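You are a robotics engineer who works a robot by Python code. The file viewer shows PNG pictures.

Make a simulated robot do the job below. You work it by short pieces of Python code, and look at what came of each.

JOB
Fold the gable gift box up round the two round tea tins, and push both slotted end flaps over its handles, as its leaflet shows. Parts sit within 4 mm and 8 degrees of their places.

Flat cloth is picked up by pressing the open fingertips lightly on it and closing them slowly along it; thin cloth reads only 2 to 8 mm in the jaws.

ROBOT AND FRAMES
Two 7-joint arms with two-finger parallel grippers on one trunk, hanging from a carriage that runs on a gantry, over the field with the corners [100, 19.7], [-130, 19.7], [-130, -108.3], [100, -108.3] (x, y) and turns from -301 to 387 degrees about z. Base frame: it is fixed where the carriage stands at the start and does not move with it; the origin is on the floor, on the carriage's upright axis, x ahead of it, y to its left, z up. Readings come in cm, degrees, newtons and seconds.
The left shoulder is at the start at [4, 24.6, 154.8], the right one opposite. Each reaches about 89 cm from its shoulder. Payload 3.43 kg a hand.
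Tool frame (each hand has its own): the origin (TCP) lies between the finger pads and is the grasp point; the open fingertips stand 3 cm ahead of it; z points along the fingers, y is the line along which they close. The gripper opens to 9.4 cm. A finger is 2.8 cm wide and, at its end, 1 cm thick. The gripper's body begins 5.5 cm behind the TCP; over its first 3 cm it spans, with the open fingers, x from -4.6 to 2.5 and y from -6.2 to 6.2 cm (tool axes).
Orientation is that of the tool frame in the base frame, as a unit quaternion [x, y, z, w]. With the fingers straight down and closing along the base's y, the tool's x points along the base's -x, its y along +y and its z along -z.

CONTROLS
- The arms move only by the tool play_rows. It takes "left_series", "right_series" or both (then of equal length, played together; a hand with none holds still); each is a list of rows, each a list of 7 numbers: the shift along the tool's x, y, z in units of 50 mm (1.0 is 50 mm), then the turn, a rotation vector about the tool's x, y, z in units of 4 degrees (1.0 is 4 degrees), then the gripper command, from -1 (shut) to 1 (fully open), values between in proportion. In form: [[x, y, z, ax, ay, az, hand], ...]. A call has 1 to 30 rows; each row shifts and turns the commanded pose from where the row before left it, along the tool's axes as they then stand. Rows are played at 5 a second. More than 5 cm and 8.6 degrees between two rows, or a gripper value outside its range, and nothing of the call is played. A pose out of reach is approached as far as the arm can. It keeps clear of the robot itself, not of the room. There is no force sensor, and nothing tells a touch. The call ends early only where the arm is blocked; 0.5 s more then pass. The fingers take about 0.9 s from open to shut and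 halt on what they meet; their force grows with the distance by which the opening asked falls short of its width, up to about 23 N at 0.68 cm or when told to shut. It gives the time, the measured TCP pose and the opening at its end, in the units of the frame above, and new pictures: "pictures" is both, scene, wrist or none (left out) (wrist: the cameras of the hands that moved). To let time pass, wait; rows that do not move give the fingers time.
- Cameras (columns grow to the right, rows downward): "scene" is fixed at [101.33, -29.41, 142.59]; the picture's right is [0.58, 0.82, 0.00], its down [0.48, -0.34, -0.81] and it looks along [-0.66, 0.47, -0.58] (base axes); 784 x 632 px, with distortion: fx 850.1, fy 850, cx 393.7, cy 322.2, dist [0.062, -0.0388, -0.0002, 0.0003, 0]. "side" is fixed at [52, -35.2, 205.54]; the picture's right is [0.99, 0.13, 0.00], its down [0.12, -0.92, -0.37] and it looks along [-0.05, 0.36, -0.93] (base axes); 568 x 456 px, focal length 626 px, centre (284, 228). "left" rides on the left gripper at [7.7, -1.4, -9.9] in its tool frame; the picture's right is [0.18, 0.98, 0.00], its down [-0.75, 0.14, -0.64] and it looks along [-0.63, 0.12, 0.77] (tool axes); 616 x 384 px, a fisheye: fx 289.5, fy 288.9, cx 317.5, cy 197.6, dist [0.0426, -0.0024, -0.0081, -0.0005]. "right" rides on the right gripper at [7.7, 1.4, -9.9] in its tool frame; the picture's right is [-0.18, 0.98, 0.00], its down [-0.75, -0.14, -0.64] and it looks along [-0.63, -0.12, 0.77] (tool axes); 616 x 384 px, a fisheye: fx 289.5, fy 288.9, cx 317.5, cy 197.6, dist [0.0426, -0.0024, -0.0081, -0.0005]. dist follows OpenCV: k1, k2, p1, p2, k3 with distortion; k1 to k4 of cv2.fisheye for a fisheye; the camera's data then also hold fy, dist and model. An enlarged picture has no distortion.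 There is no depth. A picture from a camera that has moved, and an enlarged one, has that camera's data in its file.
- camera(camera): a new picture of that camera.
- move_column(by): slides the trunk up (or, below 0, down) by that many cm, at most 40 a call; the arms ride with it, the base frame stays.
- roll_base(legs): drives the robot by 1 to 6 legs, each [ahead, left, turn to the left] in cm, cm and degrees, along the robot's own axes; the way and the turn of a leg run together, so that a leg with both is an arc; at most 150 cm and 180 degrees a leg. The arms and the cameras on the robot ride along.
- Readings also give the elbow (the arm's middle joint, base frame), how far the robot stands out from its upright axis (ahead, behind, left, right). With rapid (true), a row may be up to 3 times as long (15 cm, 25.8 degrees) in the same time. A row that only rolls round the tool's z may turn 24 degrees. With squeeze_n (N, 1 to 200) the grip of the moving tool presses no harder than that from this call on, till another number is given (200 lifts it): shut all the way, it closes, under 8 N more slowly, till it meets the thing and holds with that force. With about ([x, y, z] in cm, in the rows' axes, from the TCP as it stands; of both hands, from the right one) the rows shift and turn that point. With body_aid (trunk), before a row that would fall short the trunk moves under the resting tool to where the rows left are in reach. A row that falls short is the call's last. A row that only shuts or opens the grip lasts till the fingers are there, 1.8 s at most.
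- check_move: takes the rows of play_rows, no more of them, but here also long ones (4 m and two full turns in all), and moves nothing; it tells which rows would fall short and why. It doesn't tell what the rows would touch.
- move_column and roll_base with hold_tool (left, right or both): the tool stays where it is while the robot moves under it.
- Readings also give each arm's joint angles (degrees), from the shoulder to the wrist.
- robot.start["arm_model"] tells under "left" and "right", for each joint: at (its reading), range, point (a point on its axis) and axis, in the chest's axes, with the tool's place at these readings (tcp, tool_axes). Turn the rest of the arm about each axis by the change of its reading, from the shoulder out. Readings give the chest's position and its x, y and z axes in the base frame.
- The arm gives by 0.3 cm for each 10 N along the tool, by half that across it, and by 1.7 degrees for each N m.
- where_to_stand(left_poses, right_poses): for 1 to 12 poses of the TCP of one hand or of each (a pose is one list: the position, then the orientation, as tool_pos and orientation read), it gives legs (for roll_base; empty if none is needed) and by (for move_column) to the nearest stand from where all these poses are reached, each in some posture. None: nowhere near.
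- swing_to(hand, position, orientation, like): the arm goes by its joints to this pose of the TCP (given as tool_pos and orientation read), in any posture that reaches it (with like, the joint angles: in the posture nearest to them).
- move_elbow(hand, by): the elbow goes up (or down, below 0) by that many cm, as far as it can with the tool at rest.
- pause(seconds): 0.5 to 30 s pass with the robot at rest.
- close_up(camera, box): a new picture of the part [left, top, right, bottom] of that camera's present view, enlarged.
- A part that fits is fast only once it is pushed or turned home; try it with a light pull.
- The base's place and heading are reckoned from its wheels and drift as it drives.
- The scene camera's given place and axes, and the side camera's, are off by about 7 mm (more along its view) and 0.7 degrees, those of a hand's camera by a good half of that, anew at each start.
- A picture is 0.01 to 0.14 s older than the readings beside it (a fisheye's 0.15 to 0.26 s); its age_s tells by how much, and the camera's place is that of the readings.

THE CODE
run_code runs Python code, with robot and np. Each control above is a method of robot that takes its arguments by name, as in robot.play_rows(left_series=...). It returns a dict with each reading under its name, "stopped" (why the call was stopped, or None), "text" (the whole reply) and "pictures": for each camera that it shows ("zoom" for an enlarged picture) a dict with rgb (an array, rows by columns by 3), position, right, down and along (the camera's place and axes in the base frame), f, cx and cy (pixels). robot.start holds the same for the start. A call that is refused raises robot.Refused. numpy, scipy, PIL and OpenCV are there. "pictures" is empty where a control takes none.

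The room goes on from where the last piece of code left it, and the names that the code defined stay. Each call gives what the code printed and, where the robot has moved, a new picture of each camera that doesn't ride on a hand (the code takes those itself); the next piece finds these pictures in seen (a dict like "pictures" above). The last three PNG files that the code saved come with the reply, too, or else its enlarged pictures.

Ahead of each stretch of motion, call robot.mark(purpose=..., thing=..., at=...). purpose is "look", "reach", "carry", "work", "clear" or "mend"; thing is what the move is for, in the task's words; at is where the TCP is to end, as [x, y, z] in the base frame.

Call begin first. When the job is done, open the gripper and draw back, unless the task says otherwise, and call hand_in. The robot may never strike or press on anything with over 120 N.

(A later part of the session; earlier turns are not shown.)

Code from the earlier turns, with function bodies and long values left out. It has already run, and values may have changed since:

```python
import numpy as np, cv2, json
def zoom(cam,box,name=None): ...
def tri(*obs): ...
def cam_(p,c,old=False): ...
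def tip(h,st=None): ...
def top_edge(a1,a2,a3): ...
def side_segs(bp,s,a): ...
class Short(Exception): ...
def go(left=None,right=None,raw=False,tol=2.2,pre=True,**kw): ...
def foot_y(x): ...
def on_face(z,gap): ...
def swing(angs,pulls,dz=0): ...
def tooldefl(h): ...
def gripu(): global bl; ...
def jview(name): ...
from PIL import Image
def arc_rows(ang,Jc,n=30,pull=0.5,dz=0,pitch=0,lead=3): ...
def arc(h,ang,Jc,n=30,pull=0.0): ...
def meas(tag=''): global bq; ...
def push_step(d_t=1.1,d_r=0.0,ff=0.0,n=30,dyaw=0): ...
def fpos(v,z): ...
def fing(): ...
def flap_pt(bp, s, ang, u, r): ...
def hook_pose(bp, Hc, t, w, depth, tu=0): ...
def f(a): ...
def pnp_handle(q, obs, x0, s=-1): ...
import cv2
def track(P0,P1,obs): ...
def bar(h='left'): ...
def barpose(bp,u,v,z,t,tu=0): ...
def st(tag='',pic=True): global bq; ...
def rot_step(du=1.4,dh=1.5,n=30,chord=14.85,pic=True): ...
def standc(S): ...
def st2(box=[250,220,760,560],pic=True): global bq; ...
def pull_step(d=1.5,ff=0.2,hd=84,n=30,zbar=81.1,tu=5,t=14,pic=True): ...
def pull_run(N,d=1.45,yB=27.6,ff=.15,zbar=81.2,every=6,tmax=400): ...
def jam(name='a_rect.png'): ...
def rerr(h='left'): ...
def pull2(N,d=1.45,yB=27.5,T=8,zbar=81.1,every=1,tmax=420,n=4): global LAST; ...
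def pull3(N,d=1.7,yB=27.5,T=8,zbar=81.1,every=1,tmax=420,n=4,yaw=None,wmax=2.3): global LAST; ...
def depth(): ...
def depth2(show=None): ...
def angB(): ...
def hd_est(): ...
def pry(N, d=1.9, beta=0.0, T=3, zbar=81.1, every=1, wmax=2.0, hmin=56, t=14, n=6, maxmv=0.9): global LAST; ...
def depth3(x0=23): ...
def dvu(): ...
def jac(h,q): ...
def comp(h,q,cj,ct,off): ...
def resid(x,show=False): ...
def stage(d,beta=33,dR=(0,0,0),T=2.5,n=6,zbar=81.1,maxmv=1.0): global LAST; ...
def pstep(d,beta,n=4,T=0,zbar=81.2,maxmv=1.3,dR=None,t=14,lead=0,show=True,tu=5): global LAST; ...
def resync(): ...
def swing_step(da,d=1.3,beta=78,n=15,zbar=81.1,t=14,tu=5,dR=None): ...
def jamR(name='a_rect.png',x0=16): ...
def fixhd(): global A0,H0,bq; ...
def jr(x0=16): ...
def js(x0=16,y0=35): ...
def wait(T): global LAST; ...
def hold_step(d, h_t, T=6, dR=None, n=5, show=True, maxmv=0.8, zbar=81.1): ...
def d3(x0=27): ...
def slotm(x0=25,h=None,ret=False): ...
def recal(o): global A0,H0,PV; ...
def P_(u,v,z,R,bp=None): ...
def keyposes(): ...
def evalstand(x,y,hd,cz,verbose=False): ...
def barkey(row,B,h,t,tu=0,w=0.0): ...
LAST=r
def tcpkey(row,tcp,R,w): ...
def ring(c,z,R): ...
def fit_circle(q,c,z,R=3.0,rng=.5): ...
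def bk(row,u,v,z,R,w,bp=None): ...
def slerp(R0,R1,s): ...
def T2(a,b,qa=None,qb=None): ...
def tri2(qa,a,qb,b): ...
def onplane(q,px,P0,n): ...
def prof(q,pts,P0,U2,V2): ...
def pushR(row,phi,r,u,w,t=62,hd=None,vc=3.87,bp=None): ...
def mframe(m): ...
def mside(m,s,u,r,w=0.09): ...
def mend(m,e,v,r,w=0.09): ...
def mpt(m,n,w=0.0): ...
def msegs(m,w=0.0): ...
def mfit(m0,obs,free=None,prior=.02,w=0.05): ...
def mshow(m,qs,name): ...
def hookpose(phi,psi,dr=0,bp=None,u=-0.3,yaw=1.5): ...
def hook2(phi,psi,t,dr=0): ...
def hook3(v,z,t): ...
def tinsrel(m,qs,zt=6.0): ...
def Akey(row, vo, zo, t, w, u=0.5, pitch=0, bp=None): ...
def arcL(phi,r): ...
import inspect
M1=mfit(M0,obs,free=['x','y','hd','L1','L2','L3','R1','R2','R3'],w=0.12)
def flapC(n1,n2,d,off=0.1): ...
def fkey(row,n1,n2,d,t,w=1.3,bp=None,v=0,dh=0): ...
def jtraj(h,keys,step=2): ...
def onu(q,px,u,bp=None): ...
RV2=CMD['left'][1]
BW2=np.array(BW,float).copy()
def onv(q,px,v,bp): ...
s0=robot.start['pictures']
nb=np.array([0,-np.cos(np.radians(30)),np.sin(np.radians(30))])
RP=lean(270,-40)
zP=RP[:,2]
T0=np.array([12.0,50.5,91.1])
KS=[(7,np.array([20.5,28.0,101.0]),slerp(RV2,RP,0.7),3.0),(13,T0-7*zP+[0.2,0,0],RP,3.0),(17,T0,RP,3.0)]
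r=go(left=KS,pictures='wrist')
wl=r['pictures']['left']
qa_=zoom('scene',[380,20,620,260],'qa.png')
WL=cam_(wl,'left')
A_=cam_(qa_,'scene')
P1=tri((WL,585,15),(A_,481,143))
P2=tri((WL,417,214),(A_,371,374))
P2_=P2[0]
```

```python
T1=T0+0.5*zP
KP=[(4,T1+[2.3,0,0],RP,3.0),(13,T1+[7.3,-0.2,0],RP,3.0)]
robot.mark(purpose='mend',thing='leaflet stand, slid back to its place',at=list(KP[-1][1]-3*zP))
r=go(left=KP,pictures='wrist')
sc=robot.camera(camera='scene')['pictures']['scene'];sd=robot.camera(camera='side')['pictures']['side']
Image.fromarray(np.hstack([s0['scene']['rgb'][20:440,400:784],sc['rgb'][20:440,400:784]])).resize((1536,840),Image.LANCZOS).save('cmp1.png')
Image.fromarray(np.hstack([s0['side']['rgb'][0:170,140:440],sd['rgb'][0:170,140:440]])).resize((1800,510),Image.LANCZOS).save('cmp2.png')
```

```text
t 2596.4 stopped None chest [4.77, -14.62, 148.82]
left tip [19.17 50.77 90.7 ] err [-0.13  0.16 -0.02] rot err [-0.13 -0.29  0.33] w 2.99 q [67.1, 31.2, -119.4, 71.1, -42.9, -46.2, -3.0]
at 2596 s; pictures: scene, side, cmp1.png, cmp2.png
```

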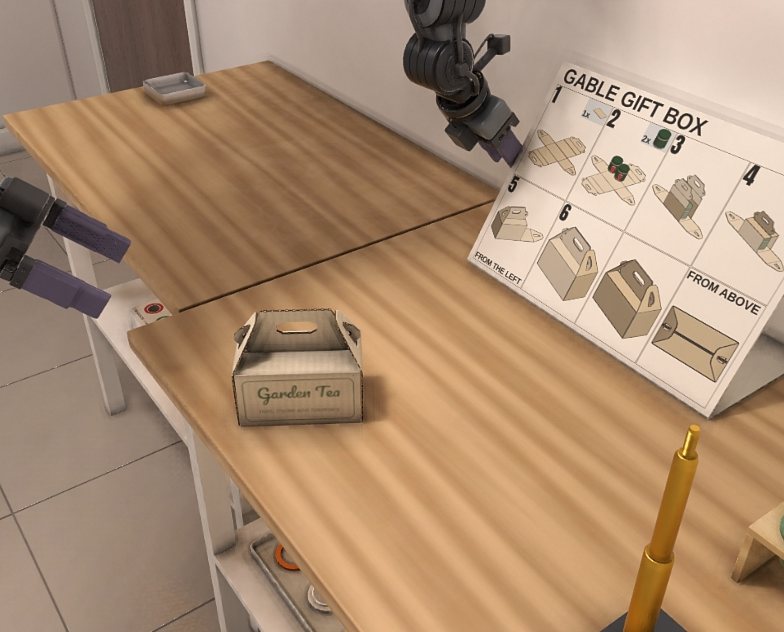

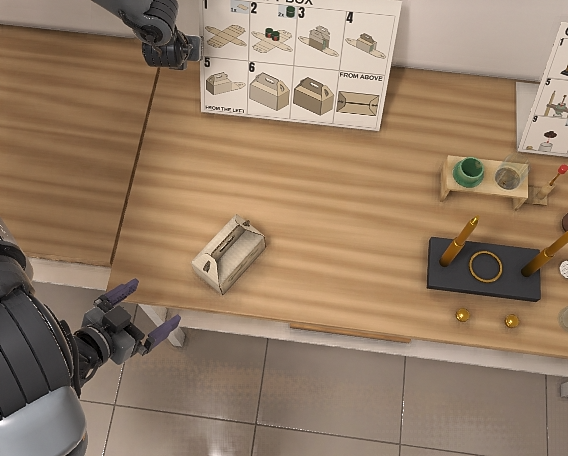

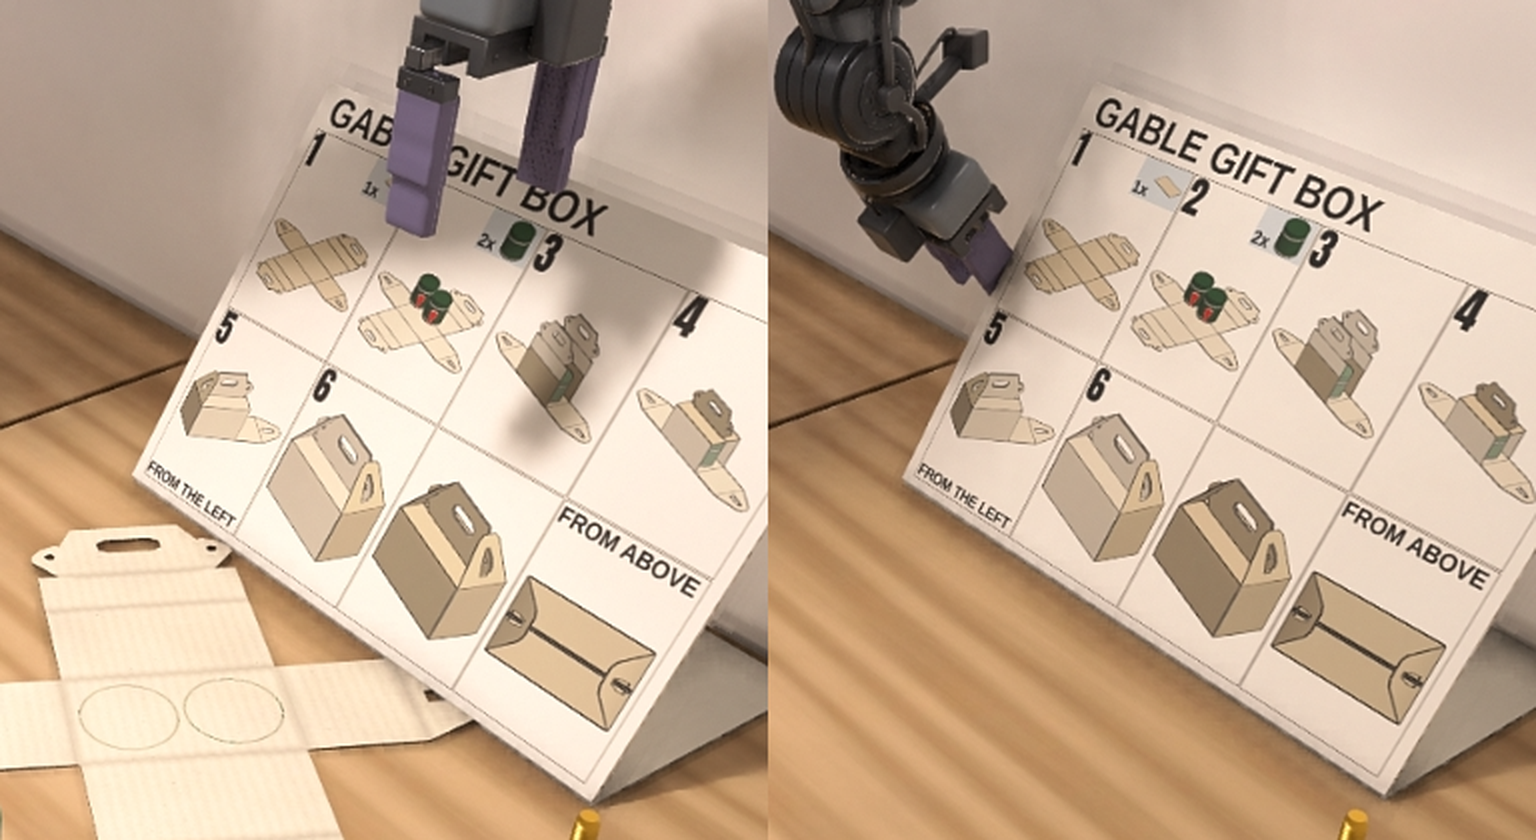

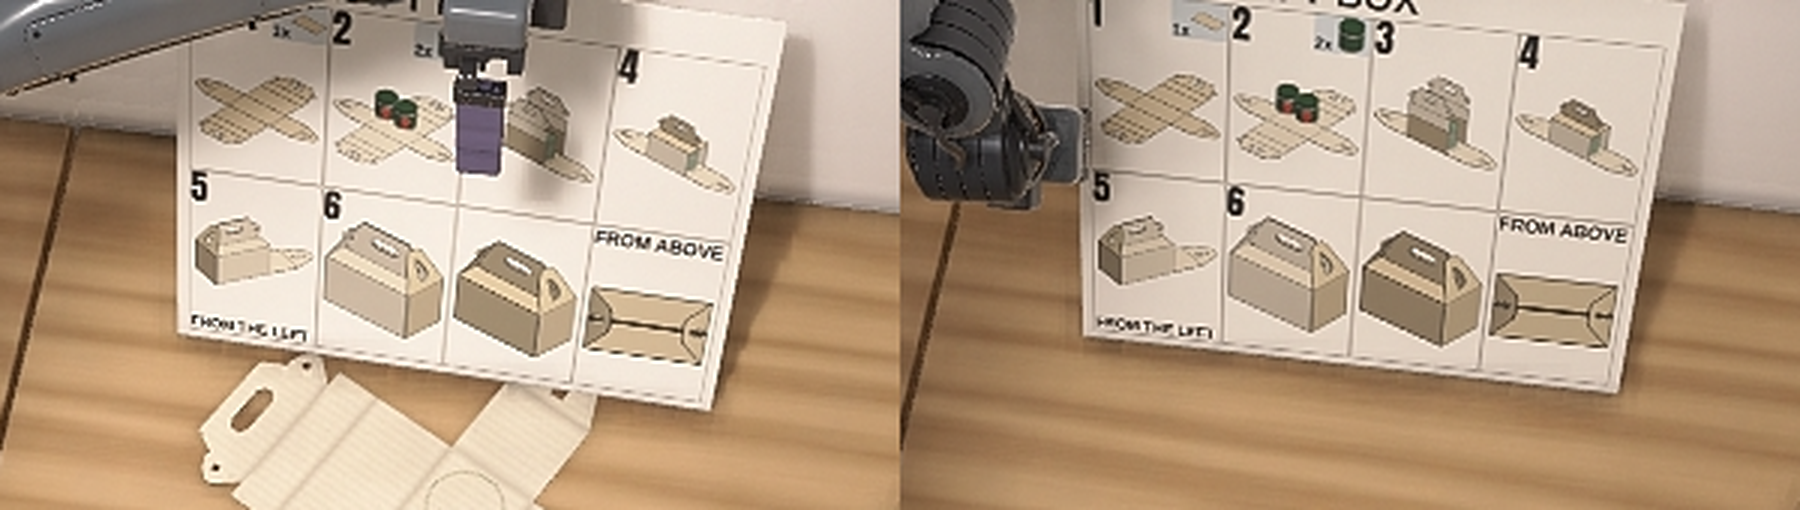

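```python
Te=T1+[7.3,-0.2,0]
KC=[(4,Te+[-1.5,0,0]-5*zP,RP,3.0),(11,Te+[-4,0,0]-20*zP,RP,9.4)]
robot.mark(purpose='clear',thing='leaflet stand',at=list(KC[-1][1]-3*zP))
r=go(left=KC,pictures='none')
qa_=zoom('scene',[215,295,380,435],'qa.png')
qs=zoom('side',[180,205,280,300],'qs.png')
sc=robot.camera(camera='scene')['pictures']['scene'];sd=robot.camera(camera='side')['pictures']['side']
a=np.hstack([s0['scene']['rgb'],sc['rgb']]);b=np.hstack([s0['side']['rgb'],sd['rgb']])
b=np.pad(b,((0,0),(0,a.shape[1]-b.shape[1]),(0,0)));Image.fromarray(np.vstack([a,b])).save('cmp.png')
```

```text
t 2599.0 stopped None chest [4.81, -14.68, 149.26]
left tip [ 15.32  37.84 106.11] err [0.01 0.08 0.07] rot err [-0.16 -0.21  0.1 ] w 9.38 q [90.4, 27.1, -131.3, 114.1, -83.4, -44.4, 53.4]
at 2599 s; pictures: scene, side, qa.png, qs.png, cmp.png
```

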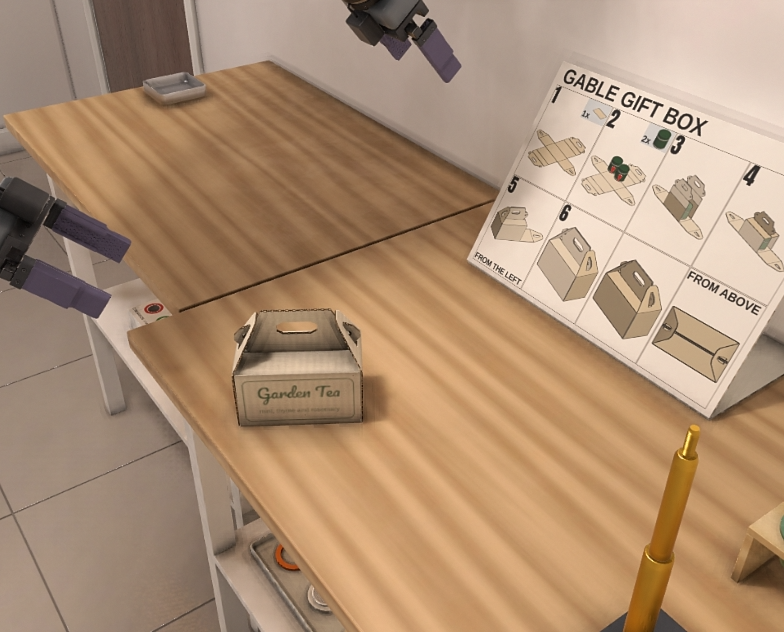

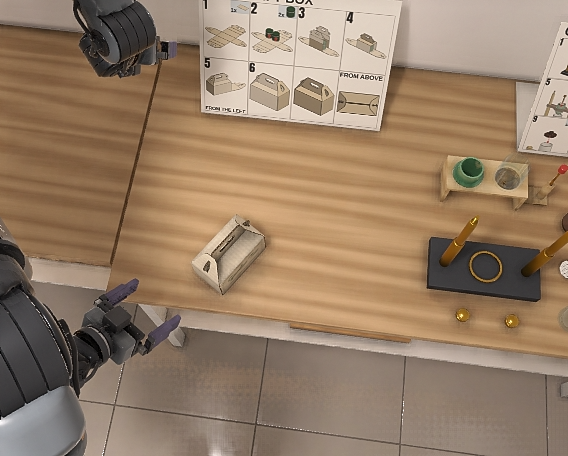

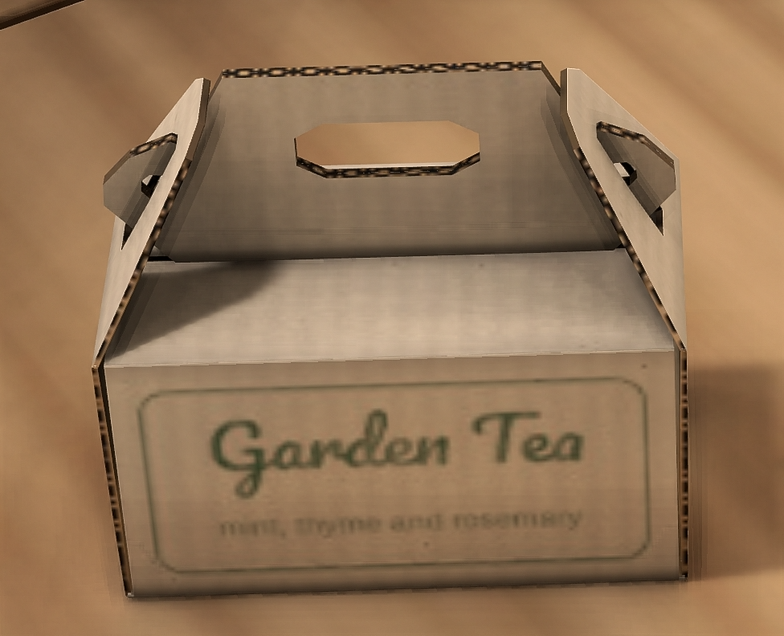

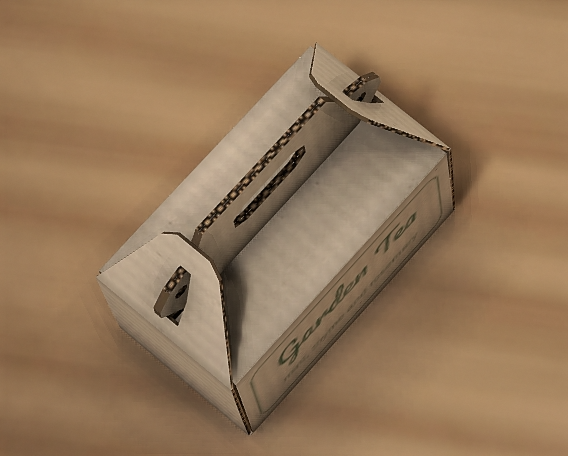

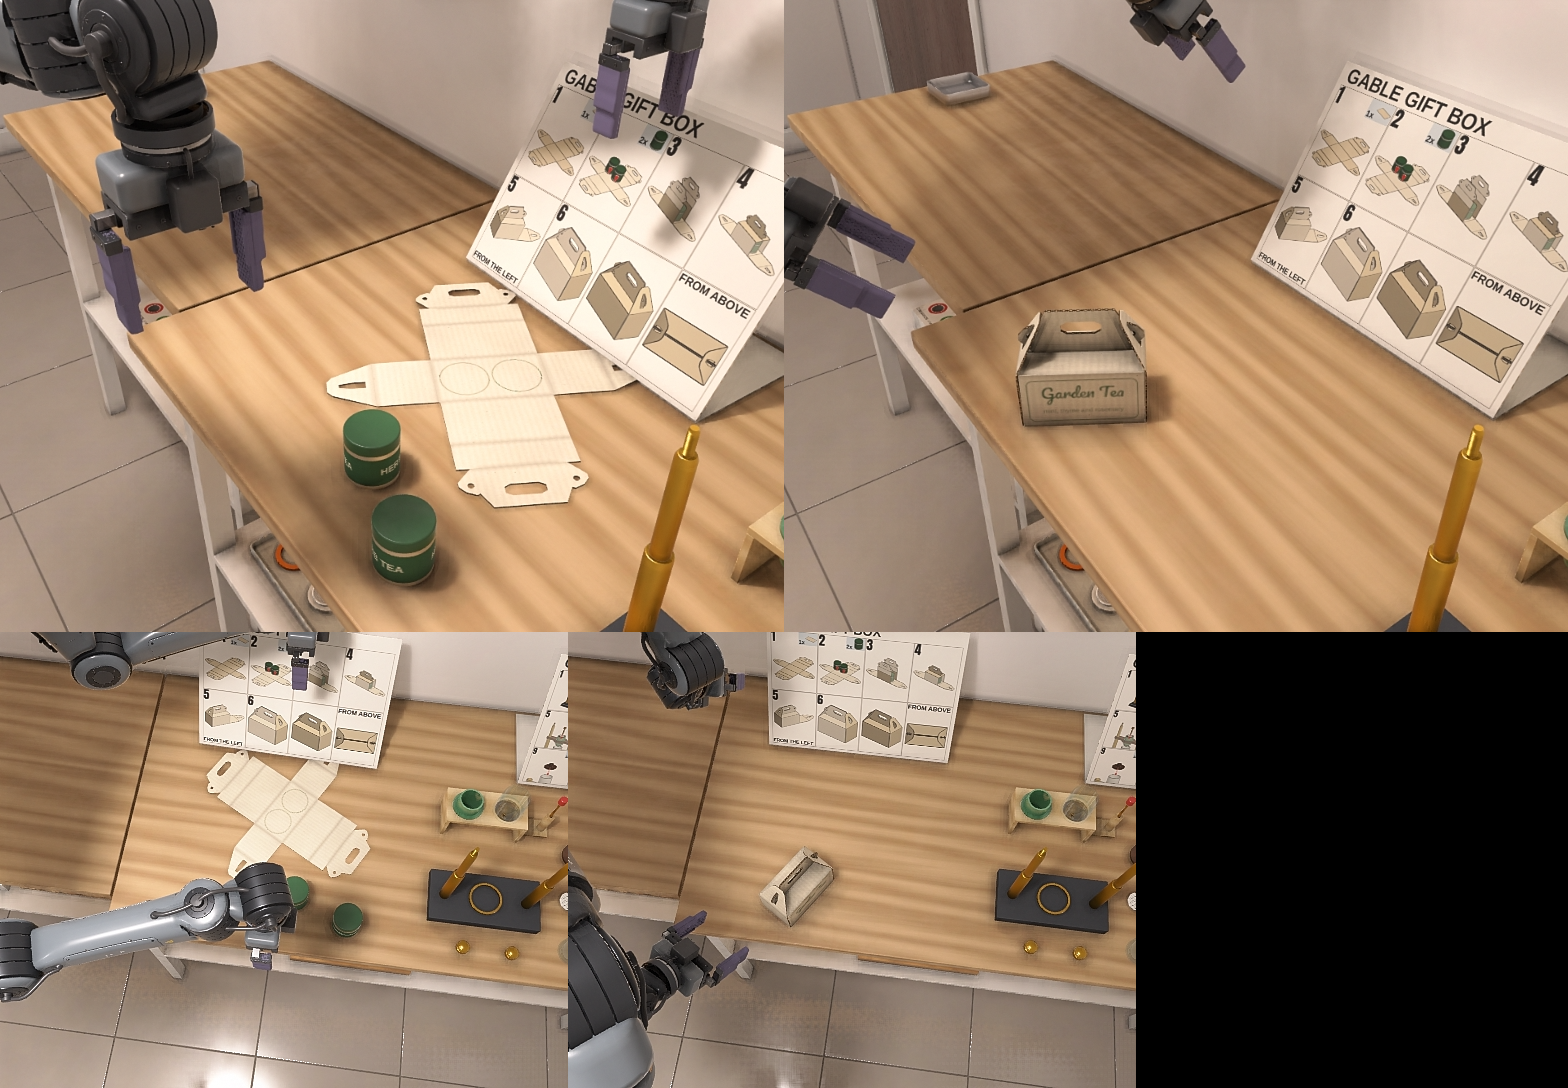

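```python
old=qa_['rgb'].astype(float)
robot.pause(seconds=5)
qn=zoom('scene',[215,295,380,435]);qs=zoom('side',[180,205,280,300])
g=lambda a:cv2.GaussianBlur(a.astype(np.float32).mean(2),(0,0),1.5)
a,b=g(old),g(qn['rgb'])
for n,(x0,y0,x1,y1) in dict(left_gable=(90,60,230,370),right_gable=(550,50,700,360),handle=(210,50,560,200)).items():
    print(n,'shift px',np.round(cv2.phaseCorrelate(a[y0:y1,x0:x1].copy(),b[y0:y1,x0:x1].copy())[0],2))
A_=cam_(qn,'scene');S_=cam_(qs,'side')
Mf=dict(M1);Mf.update(x=BW2[0],y=BW2[1],N1=90,N2=28,F1=90,F2=28,L1=90,L2=90,L3=-90,R1=90,R2=90,R3=-90)
obs=[(A_,dict(cRN=(133,596),cRF=(681,579),wRN=(106,367),wRF=(678,350),tRN=(222,77),tRF=(541,69),gNR=(96,368),gFR=(686,349),pNL=(200,79),pFL=(572,69)))]
Mf=mfit(Mf,obs,free=['x','y','hd','R1','R2','R3','N1','N2','F1','F2'],w=0.05)
mshow(Mf,[A_,S_],'final.png')
print(LAST['left_gripper_width'],LAST['right_gripper_width'])
```

```text
left_gable shift px [ 0. -0.]
right_gable shift px [-0.   -0.01]
handle shift px [-0.01  0.  ]
{'x': 34.93, 'y': 5.81, 'z': 78.05, 'hd': 57.2, 'roll': 0.0, 'pitch': 0.2, 'L1': 90.0, 'L2': 90.0, 'L3': -90.0, 'R1': 90.6, 'R2': 86.8, 'R3': -87.3, 'N1': 88.0, 'N2': 29.1, 'F1': 87.5, 'F2': 29.9} res px med/max 0.9 5.2
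9.38 9.4
at 2604 s; pictures: scene, side, final.png
```

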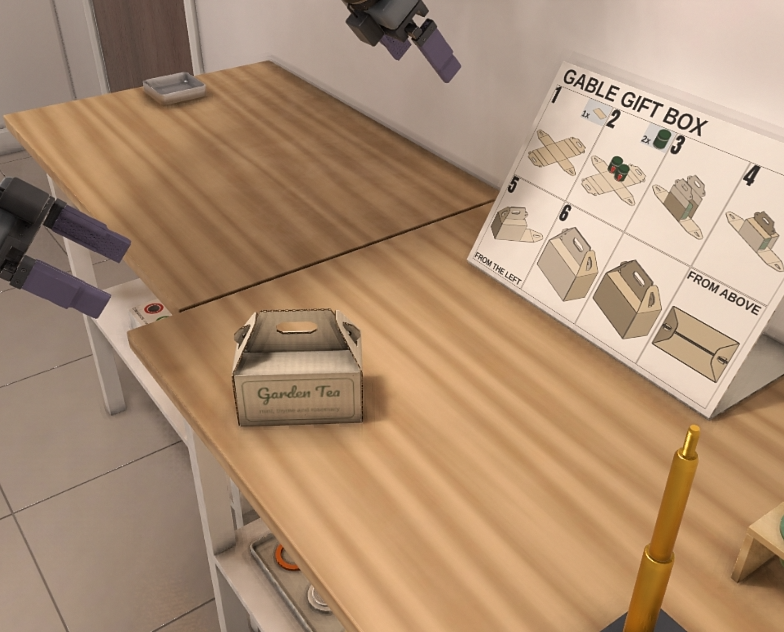

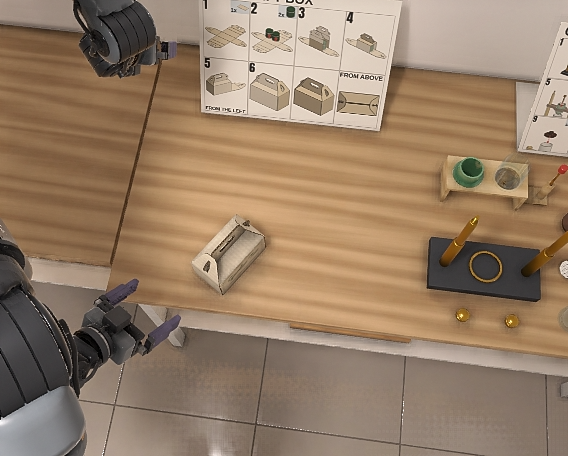

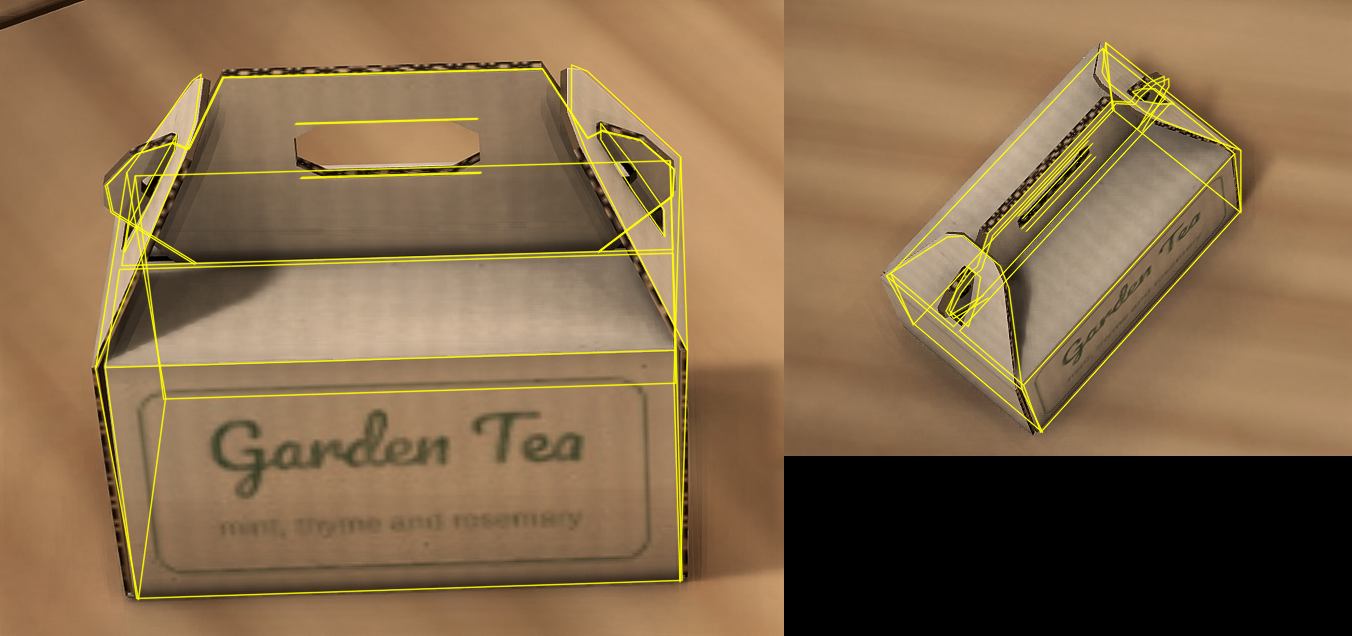

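Request:
hand_in()

```text
Handed in.
```

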